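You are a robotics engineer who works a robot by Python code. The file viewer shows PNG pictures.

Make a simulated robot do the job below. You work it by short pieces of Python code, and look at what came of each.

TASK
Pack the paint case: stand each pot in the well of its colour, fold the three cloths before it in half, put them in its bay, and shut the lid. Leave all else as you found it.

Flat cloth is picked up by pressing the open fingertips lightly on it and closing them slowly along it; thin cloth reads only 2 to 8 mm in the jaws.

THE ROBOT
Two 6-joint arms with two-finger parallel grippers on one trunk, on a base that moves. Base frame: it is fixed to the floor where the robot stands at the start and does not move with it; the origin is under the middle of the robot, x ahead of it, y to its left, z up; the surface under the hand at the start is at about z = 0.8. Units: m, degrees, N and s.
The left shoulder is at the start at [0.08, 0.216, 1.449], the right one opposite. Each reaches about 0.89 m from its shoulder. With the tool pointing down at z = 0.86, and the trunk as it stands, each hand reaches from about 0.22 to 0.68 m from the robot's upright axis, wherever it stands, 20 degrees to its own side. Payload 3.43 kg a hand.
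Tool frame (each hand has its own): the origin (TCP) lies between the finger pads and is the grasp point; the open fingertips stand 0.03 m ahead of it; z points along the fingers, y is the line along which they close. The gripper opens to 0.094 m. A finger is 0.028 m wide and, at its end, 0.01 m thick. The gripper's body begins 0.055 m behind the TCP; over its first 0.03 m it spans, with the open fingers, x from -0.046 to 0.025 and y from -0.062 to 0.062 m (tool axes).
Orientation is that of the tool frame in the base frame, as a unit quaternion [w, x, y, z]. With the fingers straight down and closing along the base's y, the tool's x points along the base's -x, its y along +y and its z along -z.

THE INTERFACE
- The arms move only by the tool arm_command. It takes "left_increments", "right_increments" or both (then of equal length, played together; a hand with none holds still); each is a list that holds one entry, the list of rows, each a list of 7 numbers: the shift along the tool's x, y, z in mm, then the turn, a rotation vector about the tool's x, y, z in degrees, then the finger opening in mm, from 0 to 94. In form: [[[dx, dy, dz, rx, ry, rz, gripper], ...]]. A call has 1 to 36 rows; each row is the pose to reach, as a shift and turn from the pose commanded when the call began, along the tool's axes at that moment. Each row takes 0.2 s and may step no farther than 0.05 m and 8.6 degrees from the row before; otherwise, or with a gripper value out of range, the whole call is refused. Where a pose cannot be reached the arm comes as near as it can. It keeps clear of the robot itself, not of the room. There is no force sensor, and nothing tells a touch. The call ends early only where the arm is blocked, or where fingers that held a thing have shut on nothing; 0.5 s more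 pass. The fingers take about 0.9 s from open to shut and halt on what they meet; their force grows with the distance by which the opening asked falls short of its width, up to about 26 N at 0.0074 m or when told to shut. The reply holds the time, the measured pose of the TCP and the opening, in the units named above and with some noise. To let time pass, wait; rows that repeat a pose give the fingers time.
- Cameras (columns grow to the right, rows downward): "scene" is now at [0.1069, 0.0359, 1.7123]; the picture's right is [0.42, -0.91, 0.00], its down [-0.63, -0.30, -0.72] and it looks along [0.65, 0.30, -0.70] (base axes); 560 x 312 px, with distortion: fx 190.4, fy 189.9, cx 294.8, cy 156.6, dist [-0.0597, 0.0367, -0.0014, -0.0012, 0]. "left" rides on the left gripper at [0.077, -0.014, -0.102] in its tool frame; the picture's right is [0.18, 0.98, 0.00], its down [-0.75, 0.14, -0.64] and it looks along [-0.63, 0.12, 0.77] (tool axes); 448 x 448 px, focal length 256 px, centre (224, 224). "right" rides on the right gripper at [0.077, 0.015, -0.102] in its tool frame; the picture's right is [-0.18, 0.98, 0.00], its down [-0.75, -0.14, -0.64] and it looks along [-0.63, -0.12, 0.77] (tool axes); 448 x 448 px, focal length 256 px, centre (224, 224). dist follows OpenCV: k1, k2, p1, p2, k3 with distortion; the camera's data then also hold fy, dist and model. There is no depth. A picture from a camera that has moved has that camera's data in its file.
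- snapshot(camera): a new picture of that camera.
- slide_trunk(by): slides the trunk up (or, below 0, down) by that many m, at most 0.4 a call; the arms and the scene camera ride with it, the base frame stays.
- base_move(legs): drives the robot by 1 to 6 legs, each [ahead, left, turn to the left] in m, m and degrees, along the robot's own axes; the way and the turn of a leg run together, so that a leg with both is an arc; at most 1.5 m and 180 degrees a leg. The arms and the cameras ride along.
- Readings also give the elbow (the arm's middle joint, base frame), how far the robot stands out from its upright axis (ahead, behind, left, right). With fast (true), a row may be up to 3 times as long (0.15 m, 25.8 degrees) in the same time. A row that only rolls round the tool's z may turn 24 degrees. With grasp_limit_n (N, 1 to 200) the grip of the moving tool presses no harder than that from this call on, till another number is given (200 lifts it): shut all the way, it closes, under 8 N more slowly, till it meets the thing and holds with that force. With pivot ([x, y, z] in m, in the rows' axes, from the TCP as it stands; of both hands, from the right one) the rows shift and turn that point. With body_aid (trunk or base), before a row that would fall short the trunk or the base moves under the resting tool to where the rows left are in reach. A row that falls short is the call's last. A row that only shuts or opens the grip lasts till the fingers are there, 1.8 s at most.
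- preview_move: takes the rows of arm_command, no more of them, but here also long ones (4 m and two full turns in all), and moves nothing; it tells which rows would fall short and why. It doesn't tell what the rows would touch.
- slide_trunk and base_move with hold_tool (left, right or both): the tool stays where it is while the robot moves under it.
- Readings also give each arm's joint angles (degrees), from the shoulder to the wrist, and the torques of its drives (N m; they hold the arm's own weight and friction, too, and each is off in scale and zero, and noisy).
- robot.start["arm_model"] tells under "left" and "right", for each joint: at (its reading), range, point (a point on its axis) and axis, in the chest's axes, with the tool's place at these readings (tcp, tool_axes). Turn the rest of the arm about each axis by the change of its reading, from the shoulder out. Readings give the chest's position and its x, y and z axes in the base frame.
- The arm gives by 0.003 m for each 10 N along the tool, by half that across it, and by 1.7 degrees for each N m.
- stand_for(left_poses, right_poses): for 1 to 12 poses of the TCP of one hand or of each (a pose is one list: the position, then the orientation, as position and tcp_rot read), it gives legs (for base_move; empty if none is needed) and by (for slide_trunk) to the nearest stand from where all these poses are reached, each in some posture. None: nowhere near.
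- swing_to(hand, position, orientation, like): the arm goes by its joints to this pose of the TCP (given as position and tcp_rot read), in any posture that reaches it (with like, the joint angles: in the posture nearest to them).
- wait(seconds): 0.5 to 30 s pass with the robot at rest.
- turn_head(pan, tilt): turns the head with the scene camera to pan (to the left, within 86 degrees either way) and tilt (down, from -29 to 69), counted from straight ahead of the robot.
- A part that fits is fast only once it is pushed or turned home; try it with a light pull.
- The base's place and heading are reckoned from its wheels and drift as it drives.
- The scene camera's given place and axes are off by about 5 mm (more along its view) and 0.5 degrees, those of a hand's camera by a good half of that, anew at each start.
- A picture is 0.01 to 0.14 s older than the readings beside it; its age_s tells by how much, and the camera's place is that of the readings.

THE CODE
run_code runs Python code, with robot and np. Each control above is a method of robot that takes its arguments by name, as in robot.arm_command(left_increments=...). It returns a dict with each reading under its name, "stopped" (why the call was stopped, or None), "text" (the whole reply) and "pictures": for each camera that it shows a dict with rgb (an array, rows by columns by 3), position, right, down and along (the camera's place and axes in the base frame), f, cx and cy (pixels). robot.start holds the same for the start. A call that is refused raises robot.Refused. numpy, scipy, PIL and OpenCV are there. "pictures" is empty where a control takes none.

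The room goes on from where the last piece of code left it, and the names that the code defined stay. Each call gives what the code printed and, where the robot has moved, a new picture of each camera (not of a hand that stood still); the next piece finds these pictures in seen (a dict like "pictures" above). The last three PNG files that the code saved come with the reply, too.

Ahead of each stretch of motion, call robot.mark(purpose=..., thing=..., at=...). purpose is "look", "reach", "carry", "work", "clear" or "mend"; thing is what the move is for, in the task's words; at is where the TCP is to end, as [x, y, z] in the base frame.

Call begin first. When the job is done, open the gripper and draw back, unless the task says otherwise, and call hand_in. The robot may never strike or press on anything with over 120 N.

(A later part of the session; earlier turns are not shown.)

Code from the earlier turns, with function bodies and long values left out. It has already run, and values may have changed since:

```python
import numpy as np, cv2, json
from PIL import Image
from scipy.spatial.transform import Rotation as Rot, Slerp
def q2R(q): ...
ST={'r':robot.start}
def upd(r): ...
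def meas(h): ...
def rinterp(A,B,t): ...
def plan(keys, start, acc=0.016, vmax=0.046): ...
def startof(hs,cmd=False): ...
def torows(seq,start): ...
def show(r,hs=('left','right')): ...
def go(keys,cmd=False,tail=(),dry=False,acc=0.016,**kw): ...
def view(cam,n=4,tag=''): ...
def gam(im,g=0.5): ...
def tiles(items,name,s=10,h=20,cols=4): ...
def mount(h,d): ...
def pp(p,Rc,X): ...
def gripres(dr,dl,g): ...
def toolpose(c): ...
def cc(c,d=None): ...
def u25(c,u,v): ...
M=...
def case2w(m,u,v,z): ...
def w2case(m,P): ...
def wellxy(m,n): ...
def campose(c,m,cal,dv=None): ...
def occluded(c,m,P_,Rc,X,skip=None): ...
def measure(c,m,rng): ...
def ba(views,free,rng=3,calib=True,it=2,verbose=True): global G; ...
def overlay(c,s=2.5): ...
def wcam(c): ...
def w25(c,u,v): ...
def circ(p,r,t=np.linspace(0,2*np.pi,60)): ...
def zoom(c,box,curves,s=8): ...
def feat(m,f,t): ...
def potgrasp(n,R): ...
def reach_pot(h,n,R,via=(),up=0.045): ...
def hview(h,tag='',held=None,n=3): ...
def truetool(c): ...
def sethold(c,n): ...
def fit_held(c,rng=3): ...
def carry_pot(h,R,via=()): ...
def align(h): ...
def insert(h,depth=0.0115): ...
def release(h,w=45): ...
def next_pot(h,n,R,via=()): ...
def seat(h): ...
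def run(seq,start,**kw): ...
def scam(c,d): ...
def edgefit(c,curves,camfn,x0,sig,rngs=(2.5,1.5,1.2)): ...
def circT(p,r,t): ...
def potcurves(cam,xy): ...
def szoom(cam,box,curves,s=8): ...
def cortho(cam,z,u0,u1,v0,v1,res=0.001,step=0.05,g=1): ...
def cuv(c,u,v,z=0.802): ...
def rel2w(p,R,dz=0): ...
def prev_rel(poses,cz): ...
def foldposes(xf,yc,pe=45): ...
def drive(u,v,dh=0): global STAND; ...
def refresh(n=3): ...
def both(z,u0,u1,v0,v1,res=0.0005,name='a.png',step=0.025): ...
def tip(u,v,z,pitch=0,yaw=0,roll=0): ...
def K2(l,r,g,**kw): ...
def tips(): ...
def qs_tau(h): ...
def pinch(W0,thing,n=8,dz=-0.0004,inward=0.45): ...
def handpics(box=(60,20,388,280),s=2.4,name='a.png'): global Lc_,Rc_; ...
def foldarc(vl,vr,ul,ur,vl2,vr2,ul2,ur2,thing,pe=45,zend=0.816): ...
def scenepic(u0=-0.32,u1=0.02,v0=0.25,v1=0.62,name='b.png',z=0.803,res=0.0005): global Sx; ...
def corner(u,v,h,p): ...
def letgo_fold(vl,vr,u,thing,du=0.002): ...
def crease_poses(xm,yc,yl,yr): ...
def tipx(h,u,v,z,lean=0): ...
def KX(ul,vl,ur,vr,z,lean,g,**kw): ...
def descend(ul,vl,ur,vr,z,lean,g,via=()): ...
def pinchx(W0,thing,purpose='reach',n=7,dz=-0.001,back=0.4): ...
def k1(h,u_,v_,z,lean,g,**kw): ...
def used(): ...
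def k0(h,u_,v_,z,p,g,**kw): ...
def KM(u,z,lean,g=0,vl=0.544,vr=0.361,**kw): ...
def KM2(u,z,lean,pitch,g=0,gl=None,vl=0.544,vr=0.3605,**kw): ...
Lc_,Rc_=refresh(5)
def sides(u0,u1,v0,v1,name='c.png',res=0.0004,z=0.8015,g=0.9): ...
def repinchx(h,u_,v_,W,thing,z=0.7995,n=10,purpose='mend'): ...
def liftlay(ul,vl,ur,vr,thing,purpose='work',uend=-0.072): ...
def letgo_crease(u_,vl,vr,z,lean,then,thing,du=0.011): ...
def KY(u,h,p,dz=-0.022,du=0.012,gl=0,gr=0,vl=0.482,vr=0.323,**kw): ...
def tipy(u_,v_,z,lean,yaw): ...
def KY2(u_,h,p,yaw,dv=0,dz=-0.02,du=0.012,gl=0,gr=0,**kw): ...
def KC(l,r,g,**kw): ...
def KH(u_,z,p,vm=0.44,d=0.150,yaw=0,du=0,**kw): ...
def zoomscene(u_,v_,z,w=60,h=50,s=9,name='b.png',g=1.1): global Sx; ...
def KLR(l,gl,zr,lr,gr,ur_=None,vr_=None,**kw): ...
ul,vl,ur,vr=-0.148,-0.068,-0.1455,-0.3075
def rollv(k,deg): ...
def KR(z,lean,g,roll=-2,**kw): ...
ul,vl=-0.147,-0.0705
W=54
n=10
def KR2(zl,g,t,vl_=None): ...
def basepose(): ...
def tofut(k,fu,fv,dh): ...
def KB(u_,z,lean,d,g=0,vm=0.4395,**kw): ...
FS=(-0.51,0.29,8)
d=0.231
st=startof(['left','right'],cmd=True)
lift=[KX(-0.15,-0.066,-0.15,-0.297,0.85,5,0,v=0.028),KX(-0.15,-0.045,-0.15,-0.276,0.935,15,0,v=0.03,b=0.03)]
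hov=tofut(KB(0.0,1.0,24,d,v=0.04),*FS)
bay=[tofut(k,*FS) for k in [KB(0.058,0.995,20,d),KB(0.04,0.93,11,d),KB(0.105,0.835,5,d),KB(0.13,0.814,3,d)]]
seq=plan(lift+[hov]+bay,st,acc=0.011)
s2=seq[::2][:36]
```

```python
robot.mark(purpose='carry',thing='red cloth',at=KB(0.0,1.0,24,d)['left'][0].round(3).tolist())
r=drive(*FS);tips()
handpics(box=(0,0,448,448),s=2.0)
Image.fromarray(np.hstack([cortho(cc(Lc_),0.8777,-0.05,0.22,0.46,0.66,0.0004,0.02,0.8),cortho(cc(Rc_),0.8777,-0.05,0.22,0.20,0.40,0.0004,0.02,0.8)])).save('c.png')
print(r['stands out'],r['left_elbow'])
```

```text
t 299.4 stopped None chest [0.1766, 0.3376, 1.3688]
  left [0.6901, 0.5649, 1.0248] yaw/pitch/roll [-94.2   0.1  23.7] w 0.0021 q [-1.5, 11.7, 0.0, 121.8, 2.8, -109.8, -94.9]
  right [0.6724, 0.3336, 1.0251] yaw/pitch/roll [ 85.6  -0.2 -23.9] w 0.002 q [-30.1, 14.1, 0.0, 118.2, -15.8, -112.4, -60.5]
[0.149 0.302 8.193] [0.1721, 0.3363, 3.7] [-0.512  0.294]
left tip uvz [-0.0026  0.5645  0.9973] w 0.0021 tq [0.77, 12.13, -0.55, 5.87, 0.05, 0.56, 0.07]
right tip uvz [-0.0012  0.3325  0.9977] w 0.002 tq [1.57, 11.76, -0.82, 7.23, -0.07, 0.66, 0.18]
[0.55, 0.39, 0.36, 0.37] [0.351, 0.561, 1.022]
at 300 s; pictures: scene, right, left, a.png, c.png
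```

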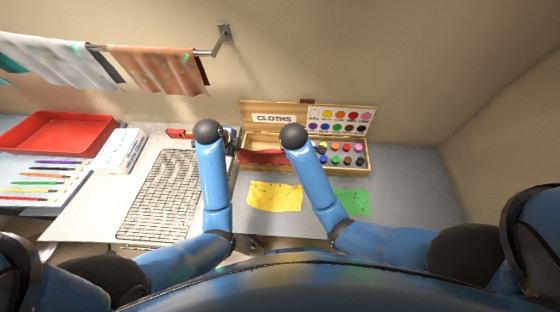

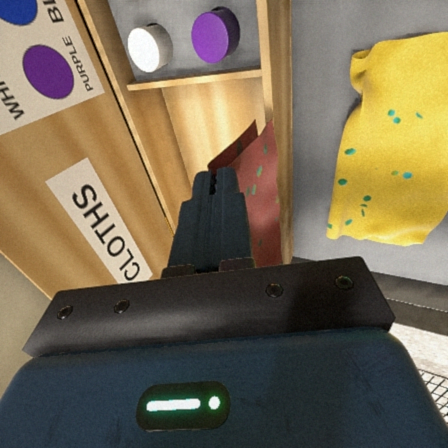

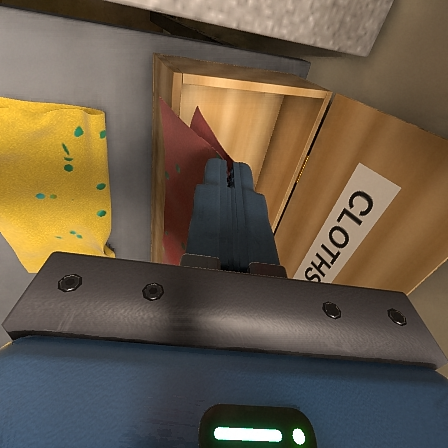

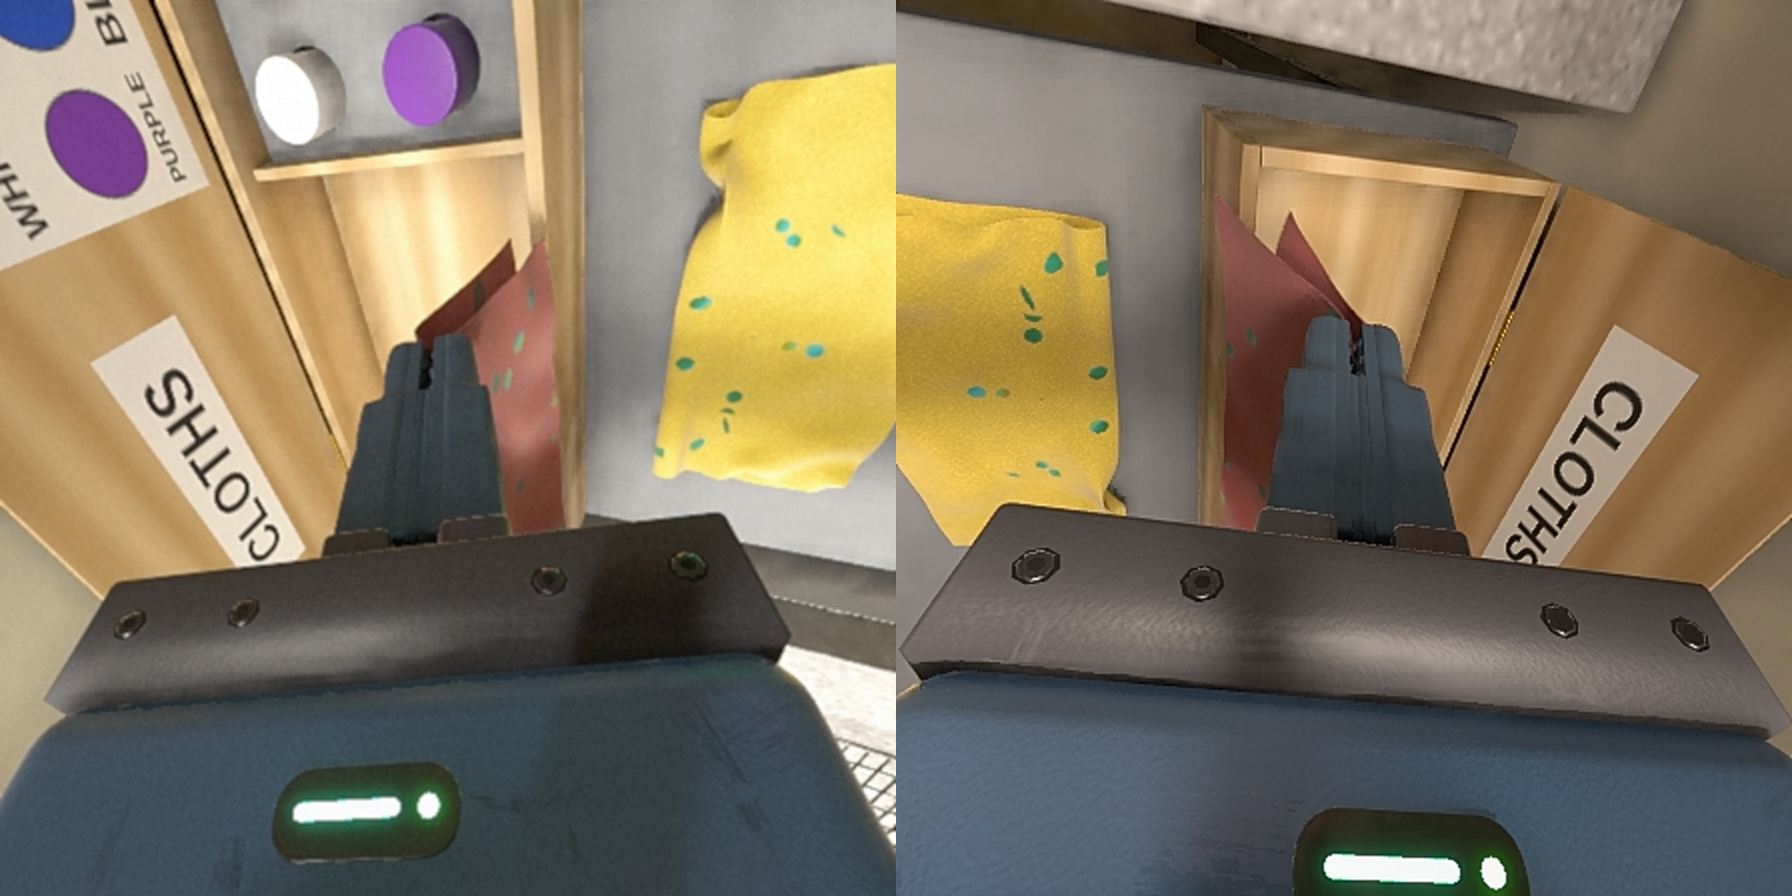

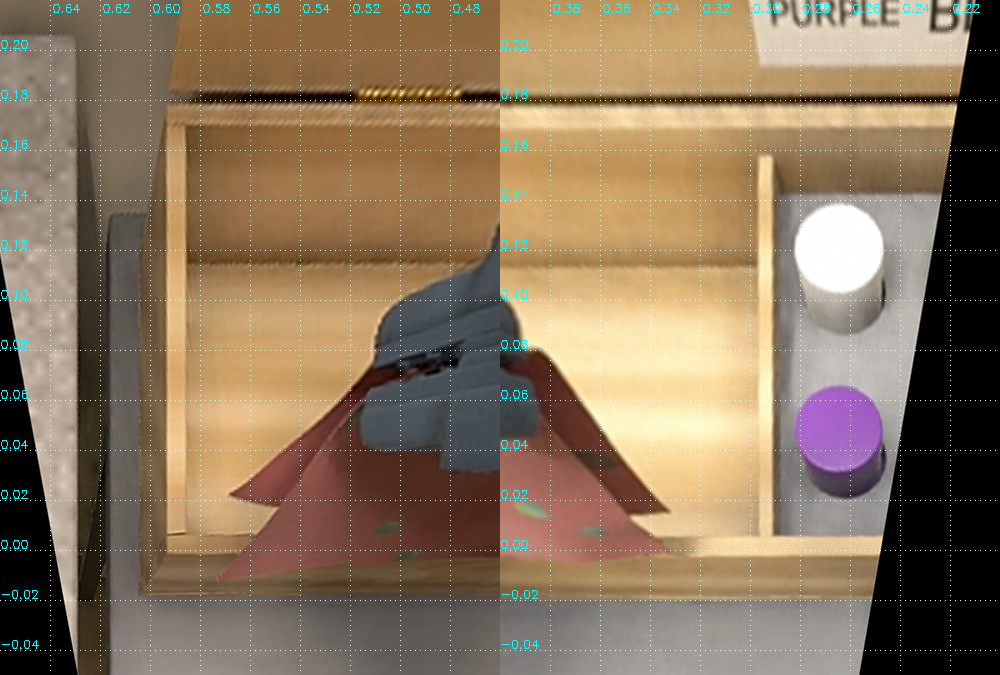

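```python
VM=0.443
def baykeys(d,zf,uend=0.128):
    return [KB(0.043,1.0,20,d,vm=VM,v=0.025,b=0.02),KB(0.040,zf+0.145,13,d,vm=VM,v=0.025,b=0.015),KB(0.024,zf+0.110,10,d,vm=VM,v=0.018,b=0.008),KB(0.042,zf+0.088,8,d,vm=VM,v=0.018,b=0.015),KB(uend-0.023,zf+0.024,4,d,vm=VM,v=0.024,b=0.015),KB(uend,zf+0.0058,3,d,vm=VM,v=0.012)]
keys=baykeys(d,0.8085)
robot.mark(purpose='carry',thing='red cloth',at=keys[-1]['left'][0].round(3).tolist())
r=go(keys,acc=0.009);tips()
handpics(box=(0,0,448,300),s=2.0)
zoomscene(0.08,0.44,0.83)
```

```text
t 304.0 stopped None chest [0.1759, 0.3365, 1.3688]
  left [0.8298, 0.5463, 0.8447] yaw/pitch/roll [-95.   -0.3   2.9] w 0.0021 q [-4.7, 41.0, 0.0, 43.1, -0.1, -81.1, -94.0]
  right [0.8106, 0.3161, 0.8446] yaw/pitch/roll [85.1 -0.  -3.4] w 0.0021 q [-16.2, 36.8, 0.0, 50.5, -1.4, -84.3, -65.2]
left tip uvz [0.1276 0.5576 0.8147] w 0.0021 tq [0.68, 19.79, -0.43, 6.61, -0.01, 0.1, 0.07]
right tip uvz [0.1276 0.3264 0.8147] w 0.0021 tq [1.25, 17.85, -0.89, 8.25, 0.12, 0.24, 0.22]
at 304 s; pictures: scene, right, left, a.png, b.png
```

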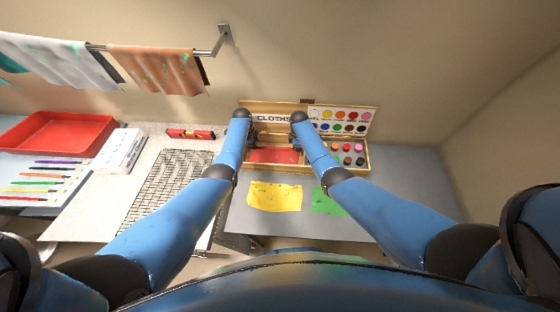

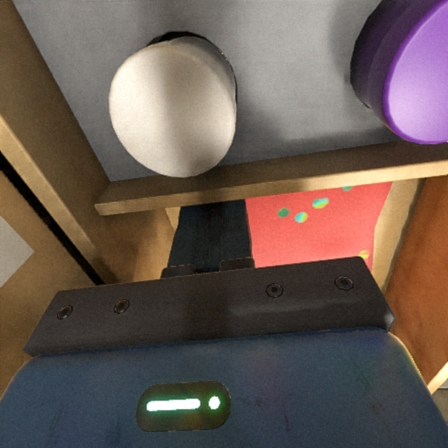

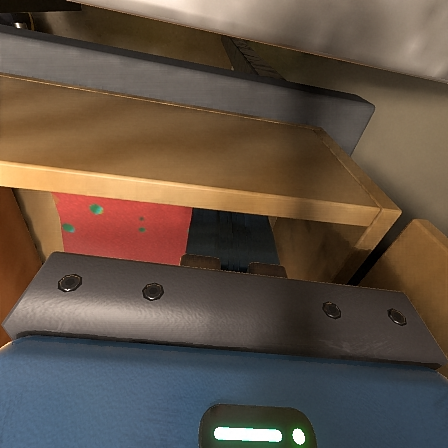

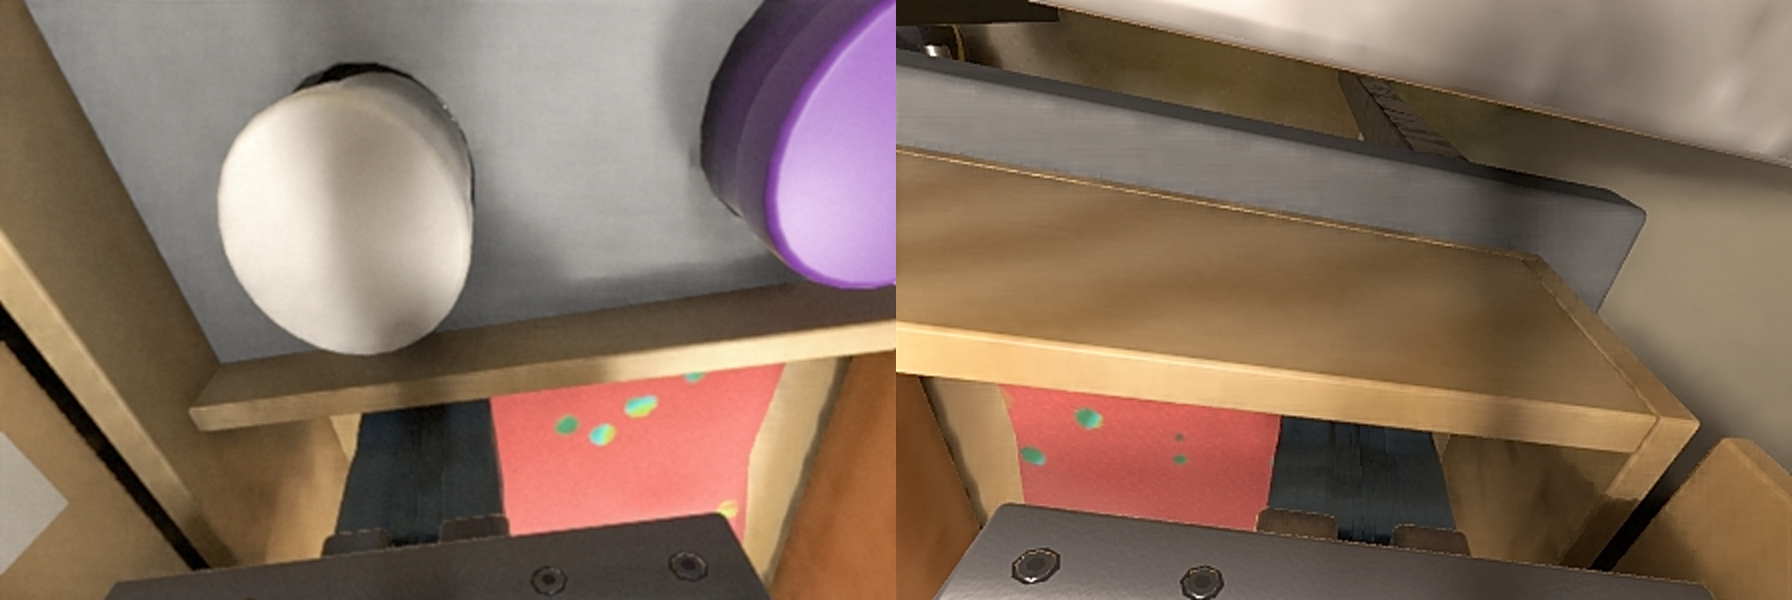

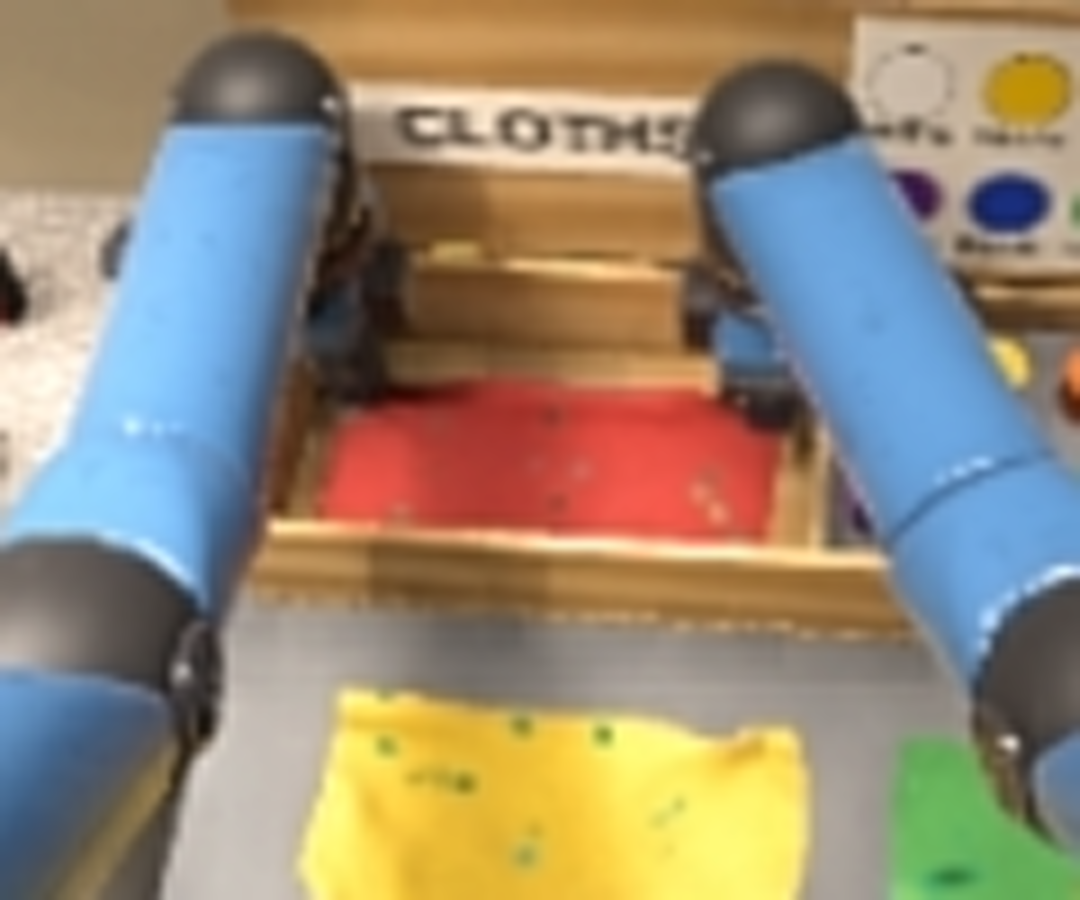

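```python
def bayrelease(d,z,then,thing,uend=0.128):
    st=startof(['left','right'],cmd=True)
    a=KB(uend,z,3,d,14,vm=VM)
    seq=[a]+plan([KB(uend+0.011,z+0.004,8,d,26,vm=VM,v=0.012,b=0.002),KB(uend+0.008,z+0.05,11,d,26,vm=VM,b=0.02,v=0.035)]+then,a)
    robot.mark(purpose='clear',thing=thing,at=seq[-1]['left'][0].round(3).tolist())
    r=run(seq,st);tips();return r
r=bayrelease(d,0.8143,[KB(0.09,0.915,15,d,36,vm=VM,b=0.03),KX(-0.04,0.54,-0.04,0.31,0.915,16,44,b=0.03),KX(-0.08,0.535,-0.08,0.305,0.865,10,44)],'red cloth')
handpics(box=(0,0,448,330),s=2.0)
zoomscene(0.0,0.44,0.83)
Image.fromarray(np.hstack([cortho(cc(Lc_),0.804,-0.22,0.0,0.46,0.60,0.0003,0.02,0.8),cortho(cc(Rc_),0.804,-0.22,0.0,0.24,0.38,0.0003,0.02,1.0)])).save('c.png')
```

```text
t 307.9 stopped None chest [0.1758, 0.3364, 1.3688]
  left [0.6163, 0.5407, 0.8947] yaw/pitch/roll [-94.9  -0.   10.1] w 0.0441 q [-5.9, -0.8, 0.0, 113.9, 0.5, -102.9, -92.6]
  right [0.5978, 0.3117, 0.8948] yaw/pitch/roll [ 85.    0.  -10.3] w 0.0441 q [-29.1, 0.6, 0.0, 112.4, -6.4, -104.7, -54.4]
left tip uvz [-0.081   0.5343  0.8652] w 0.0441 tq [0.9, 9.06, -0.42, 6.64, 0.02, 0.25, 0.07]
right tip uvz [-0.0805  0.3046  0.8653] w 0.0441 tq [1.92, 8.08, -0.81, 7.88, 0.09, 0.31, 0.18]
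at 308 s; pictures: scene, right, left, a.png, b.png, c.png
```

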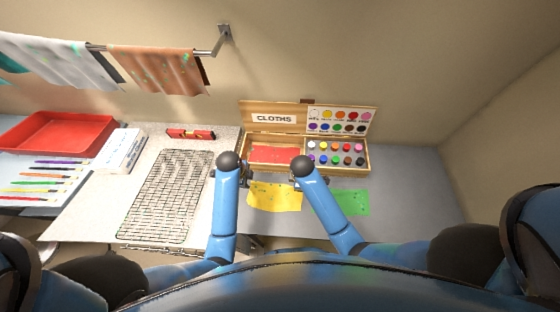

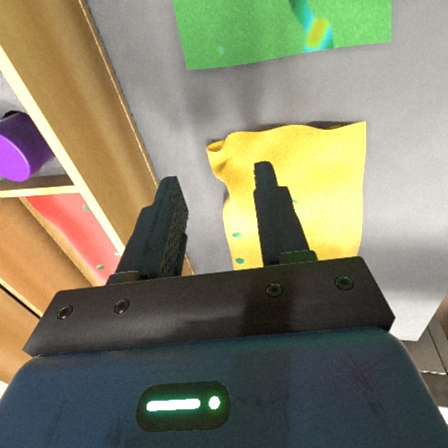

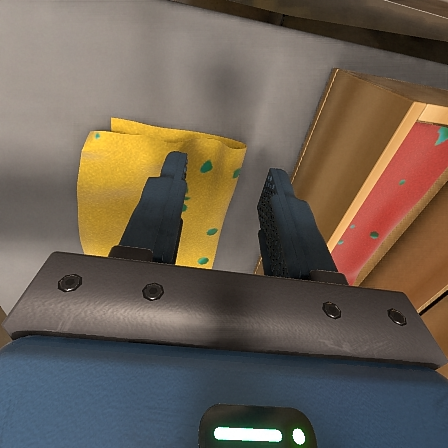

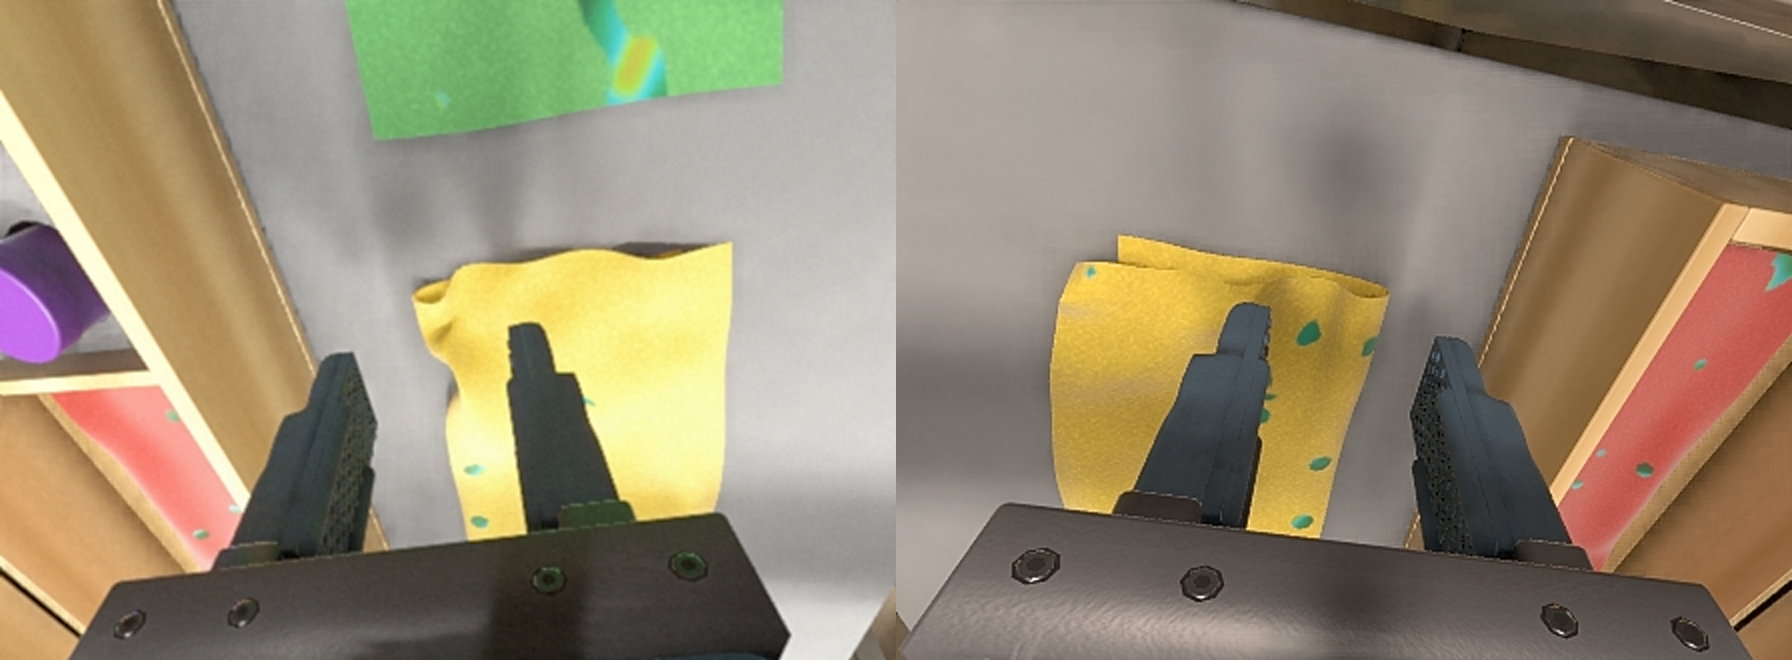

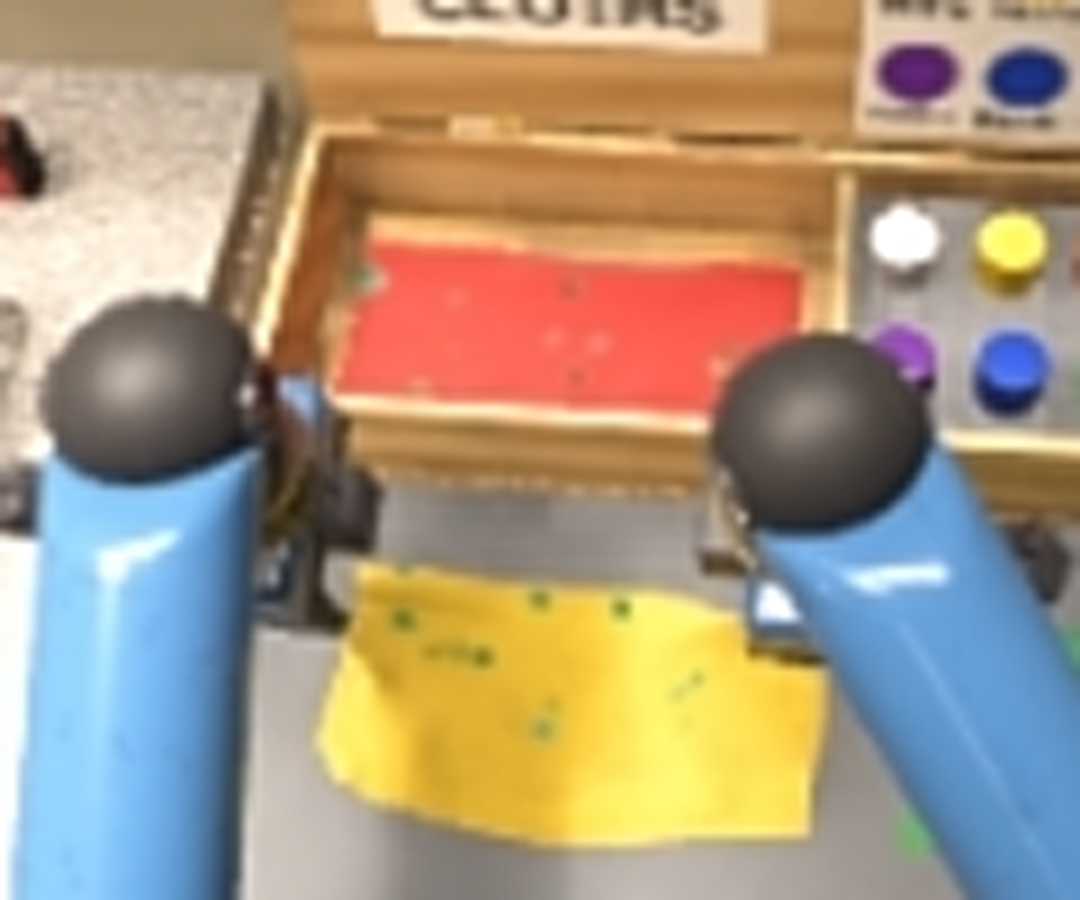

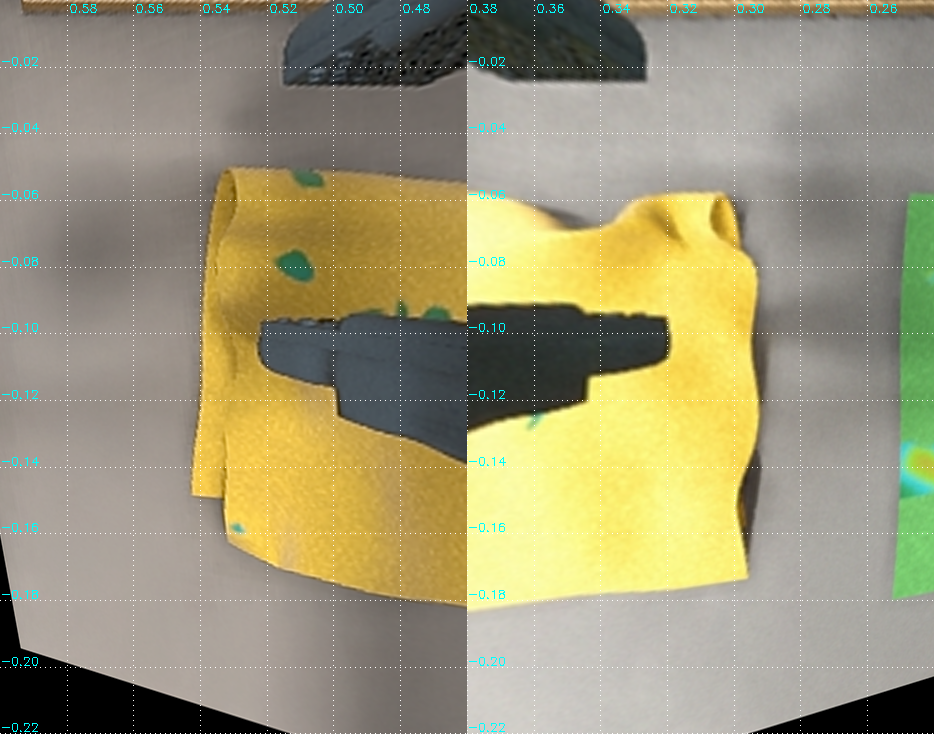

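```python
def creasepinch(ul,vl,ur,vr,thing,W=40,z=0.8008,lean=-3.5,n=8,back=0.4,via=(),purpose='reach'):
    st=startof(['left','right'],cmd=True)
    seq=plan(list(via)+[KX(ul,vl,ur,vr,z+0.03,lean+3,W,b=0.015,v=0.03),KX(ul,vl,ur,vr,z+0.011,lean,W,v=0.018,b=0.004),KX(ul,vl,ur,vr,z,lean,W,v=0.005)],st)
    seq.append(seq[-1])
    for i in range(1,n+1):
        g=W*(1-i/n);s=(W-g)*back/1000
        seq.append(KX(ul-s,vl,ur-s,vr,z,lean,g))
    seq.append(seq[-1])
    robot.mark(purpose=purpose,thing=thing,at=seq[-1]['left'][0].round(3).tolist())
    r=run(seq,st);tips();return r
r=creasepinch(-0.066,0.530,-0.072,0.306,'yellow cloth')
handpics(box=(0,0,448,300),s=2.0)
zoomscene(-0.1,0.42,0.82)
```

```text
t 311.7 stopped None chest [0.176, 0.3364, 1.3688]
  left [0.6218, 0.5356, 0.8316] yaw/pitch/roll [-94.9  -0.   -3.4] w 0.0096 q [-6.9, 5.9, 0.0, 95.1, -0.1, -104.4, -91.6]
  right [0.5978, 0.3123, 0.8315] yaw/pitch/roll [85.2  0.1  3.2] w 0.0051 q [-24.9, 4.9, 0.0, 96.3, 1.9, -103.8, -56.3]
left tip uvz [-0.0821  0.5297  0.8017] w 0.0096 tq [0.93, 10.09, -0.42, 6.08, -0.15, -0.15, 0.09]
right tip uvz [-0.0876  0.3052  0.8015] w 0.0051 tq [1.48, 8.61, -0.58, 7.46, 0.27, -0.05, 0.19]
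at 312 s; pictures: scene, right, left, a.png, b.png
```

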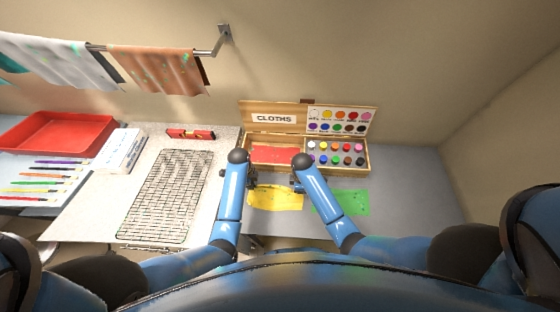

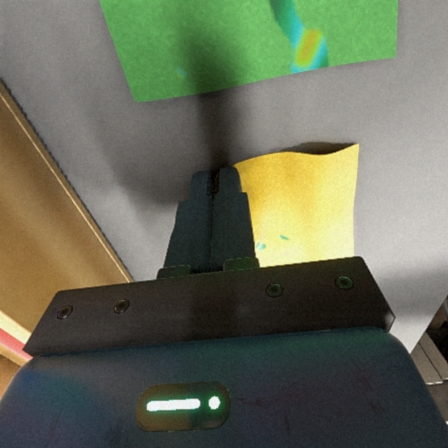

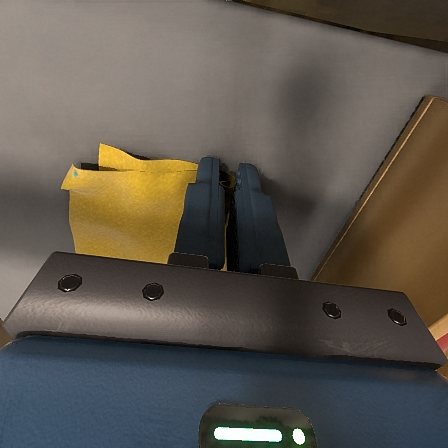

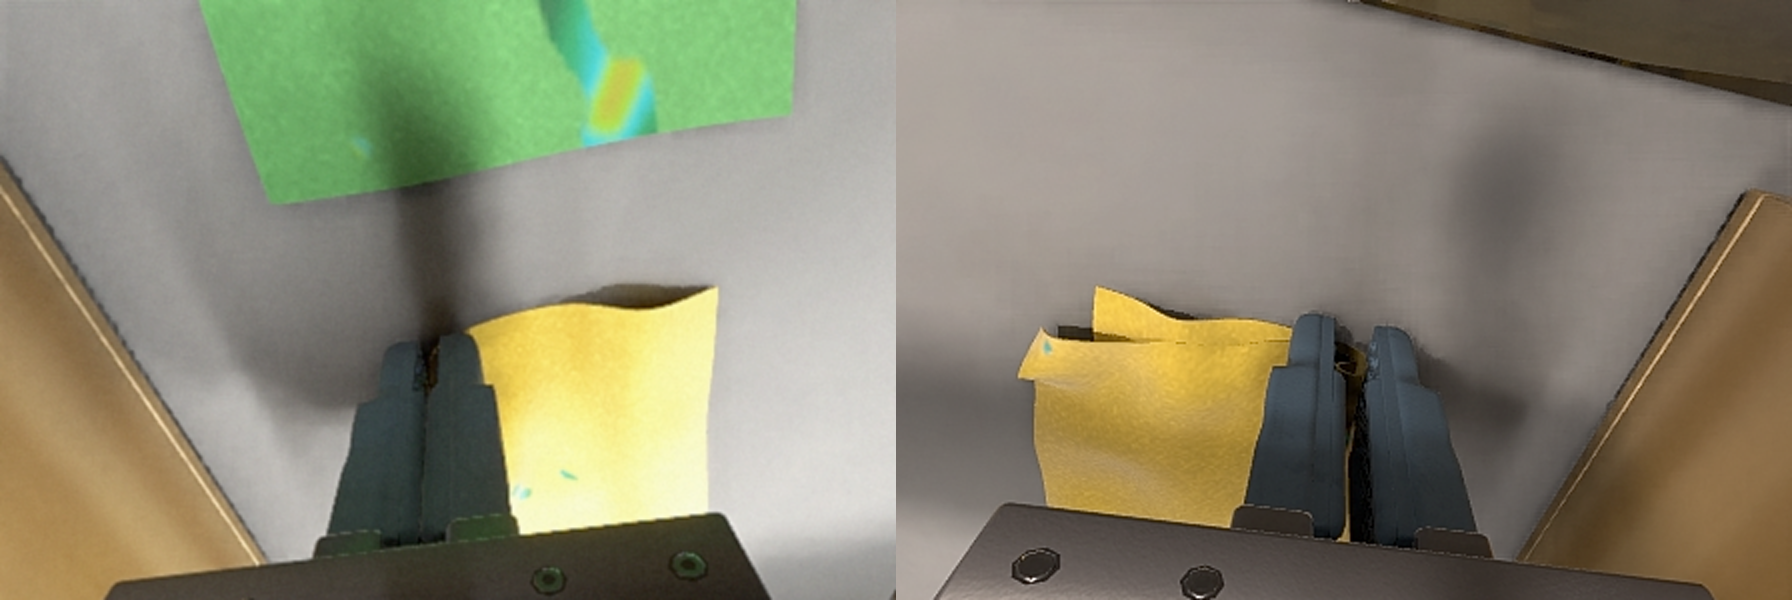

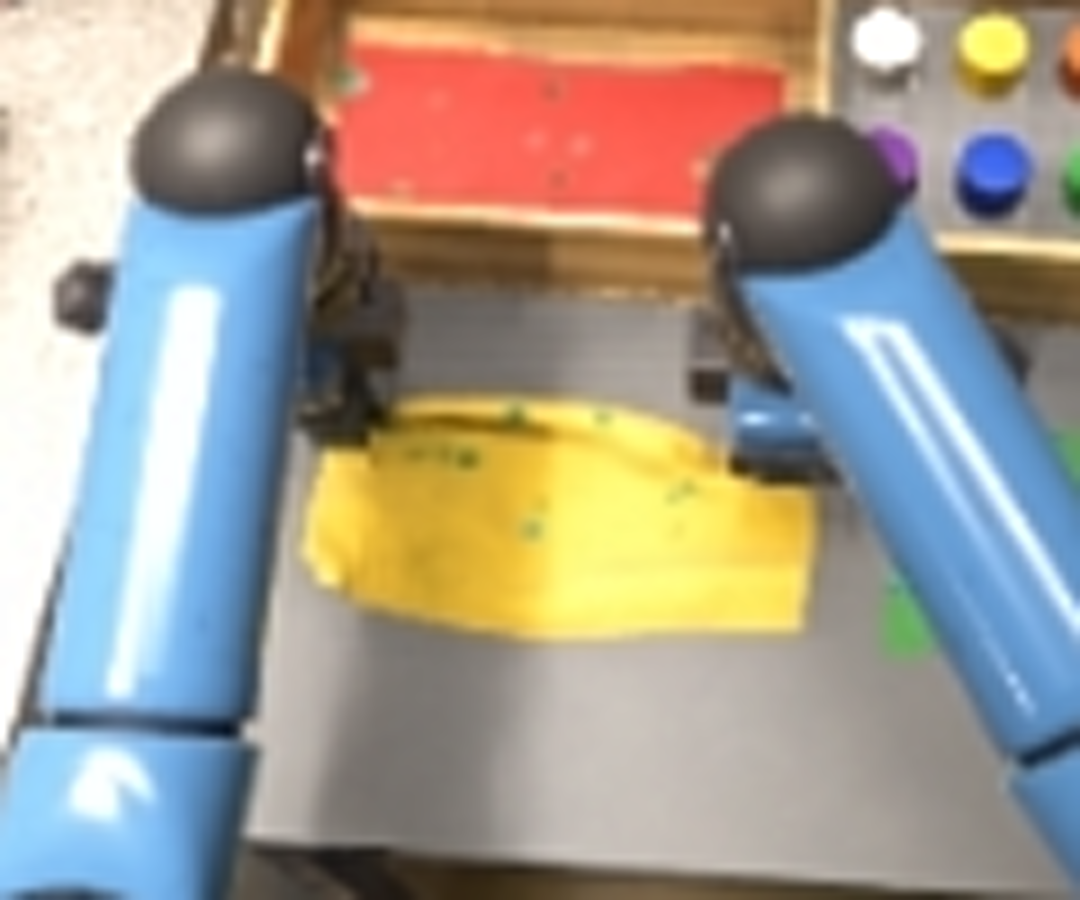

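```python
d=0.224
keys=[KX(-0.092,0.531,-0.096,0.307,0.85,6,0,v=0.025),KB(-0.075,0.935,19,d,vm=0.43,v=0.035),KB(-0.03,0.998,23,d,vm=0.44,v=0.035,b=0.025),KB(0.043,1.0,20,d,vm=VM,v=0.03)]
robot.mark(purpose='carry',thing='yellow cloth',at=keys[-1]['left'][0].round(3).tolist())
r=go(keys,cmd=True,acc=0.009);tips()
handpics(box=(0,0,448,300),s=2.0)
zoomscene(0.04,0.44,0.92)
```

```text
t 314.6 stopped None chest [0.1761, 0.3365, 1.3688]
  left [0.7359, 0.5506, 1.0288] yaw/pitch/roll [-94.9   0.1  20.1] w 0.0024 q [-3.6, 20.1, 0.0, 110.8, 2.0, -110.9, -93.9]
  right [0.7174, 0.3274, 1.0284] yaw/pitch/roll [ 85.5  -0.1 -20.3] w 0.0023 q [-25.1, 20.9, 0.0, 109.4, -12.0, -112.7, -63.0]
left tip uvz [0.0424 0.5539 1.0006] w 0.0024 tq [0.81, 14.13, -0.45, 6.38, -0.01, 0.61, 0.08]
right tip uvz [0.0424 0.33   1.0003] w 0.0023 tq [1.3, 12.97, -0.85, 7.83, -0.15, 0.66, 0.2]
at 315 s; pictures: scene, right, left, a.png, b.png
```

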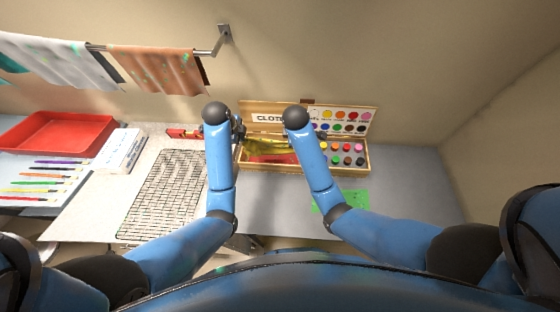

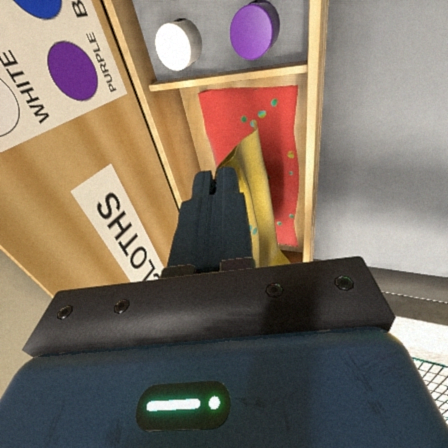

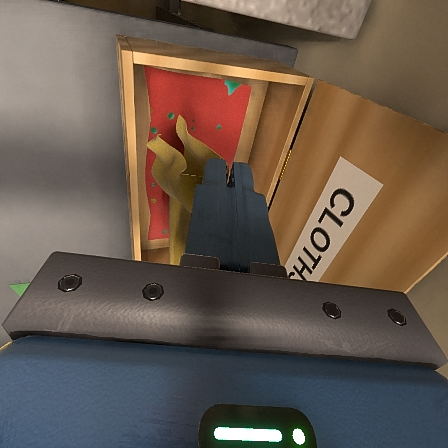

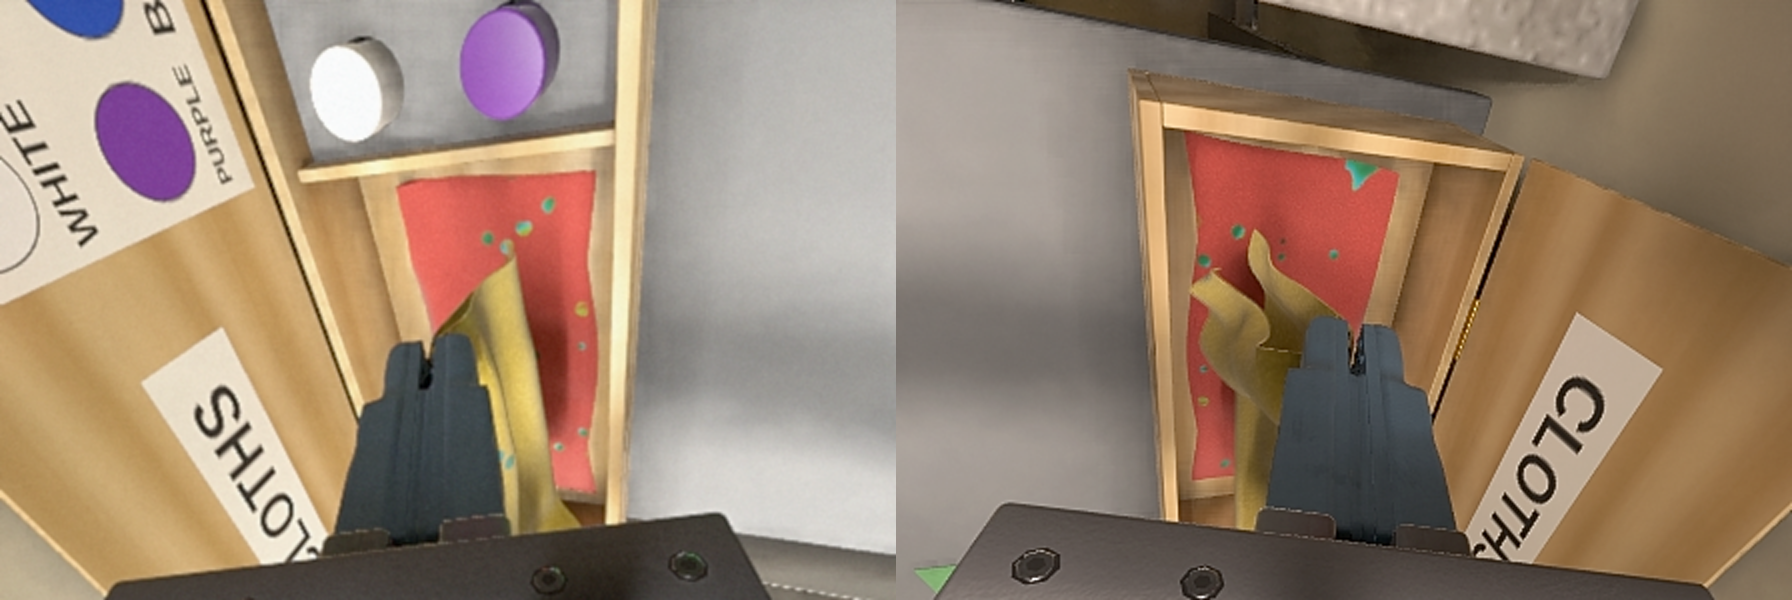

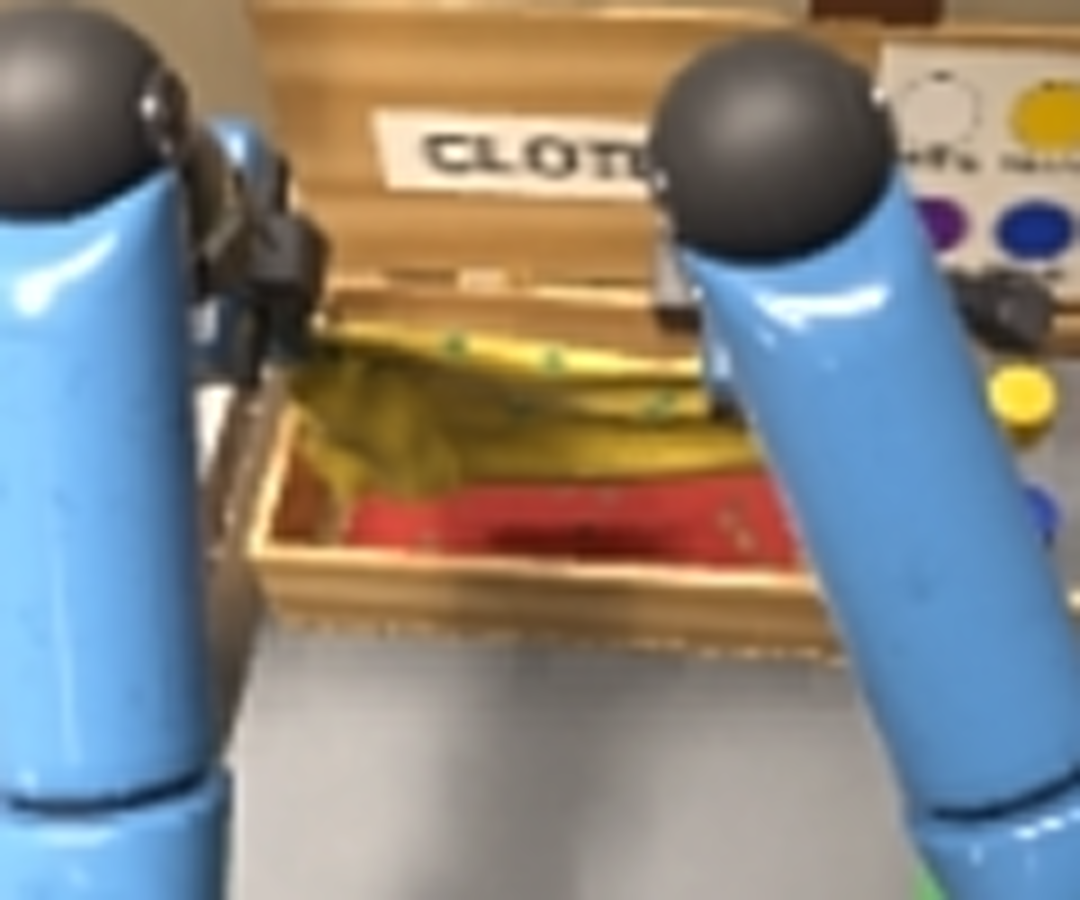

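```python
uend=0.124;zf=0.8125
keys=[KB(0.046,0.945,13,d,vm=VM,v=0.025,b=0.015),KB(0.028,0.912,10,d,vm=VM,v=0.018,b=0.008),KB(0.044,0.892,8,d,vm=VM,v=0.018,b=0.015),KB(uend-0.023,zf+0.024,4,d,vm=VM,v=0.024,b=0.015),KB(uend,zf+0.006,3,d,vm=VM,v=0.012)]
robot.mark(purpose='carry',thing='yellow cloth',at=keys[-1]['left'][0].round(3).tolist())
r=go(keys,cmd=True,acc=0.009);tips()
handpics(box=(0,0,448,300),s=2.0)
zoomscene(0.08,0.44,0.83)
```

```text
t 318.8 stopped None chest [0.1758, 0.3366, 1.3689]
  left [0.8255, 0.5431, 0.8493] yaw/pitch/roll [-95.   -0.2   3.3] w 0.0024 q [-5.0, 39.1, 0.0, 47.2, 0.0, -83.1, -93.7]
  right [0.8076, 0.3207, 0.8495] yaw/pitch/roll [85.3  0.  -3. ] w 0.0024 q [-16.6, 36.7, 0.0, 51.7, -1.2, -85.7, -65.0]
left tip uvz [0.1238 0.554  0.8194] w 0.0024 tq [0.84, 19.35, -0.42, 6.68, -0.09, 0.11, 0.07]
right tip uvz [0.124  0.3308 0.8195] w 0.0024 tq [1.14, 16.93, -0.87, 7.94, -0.02, 0.12, 0.24]
at 319 s; pictures: scene, right, left, a.png, b.png
```

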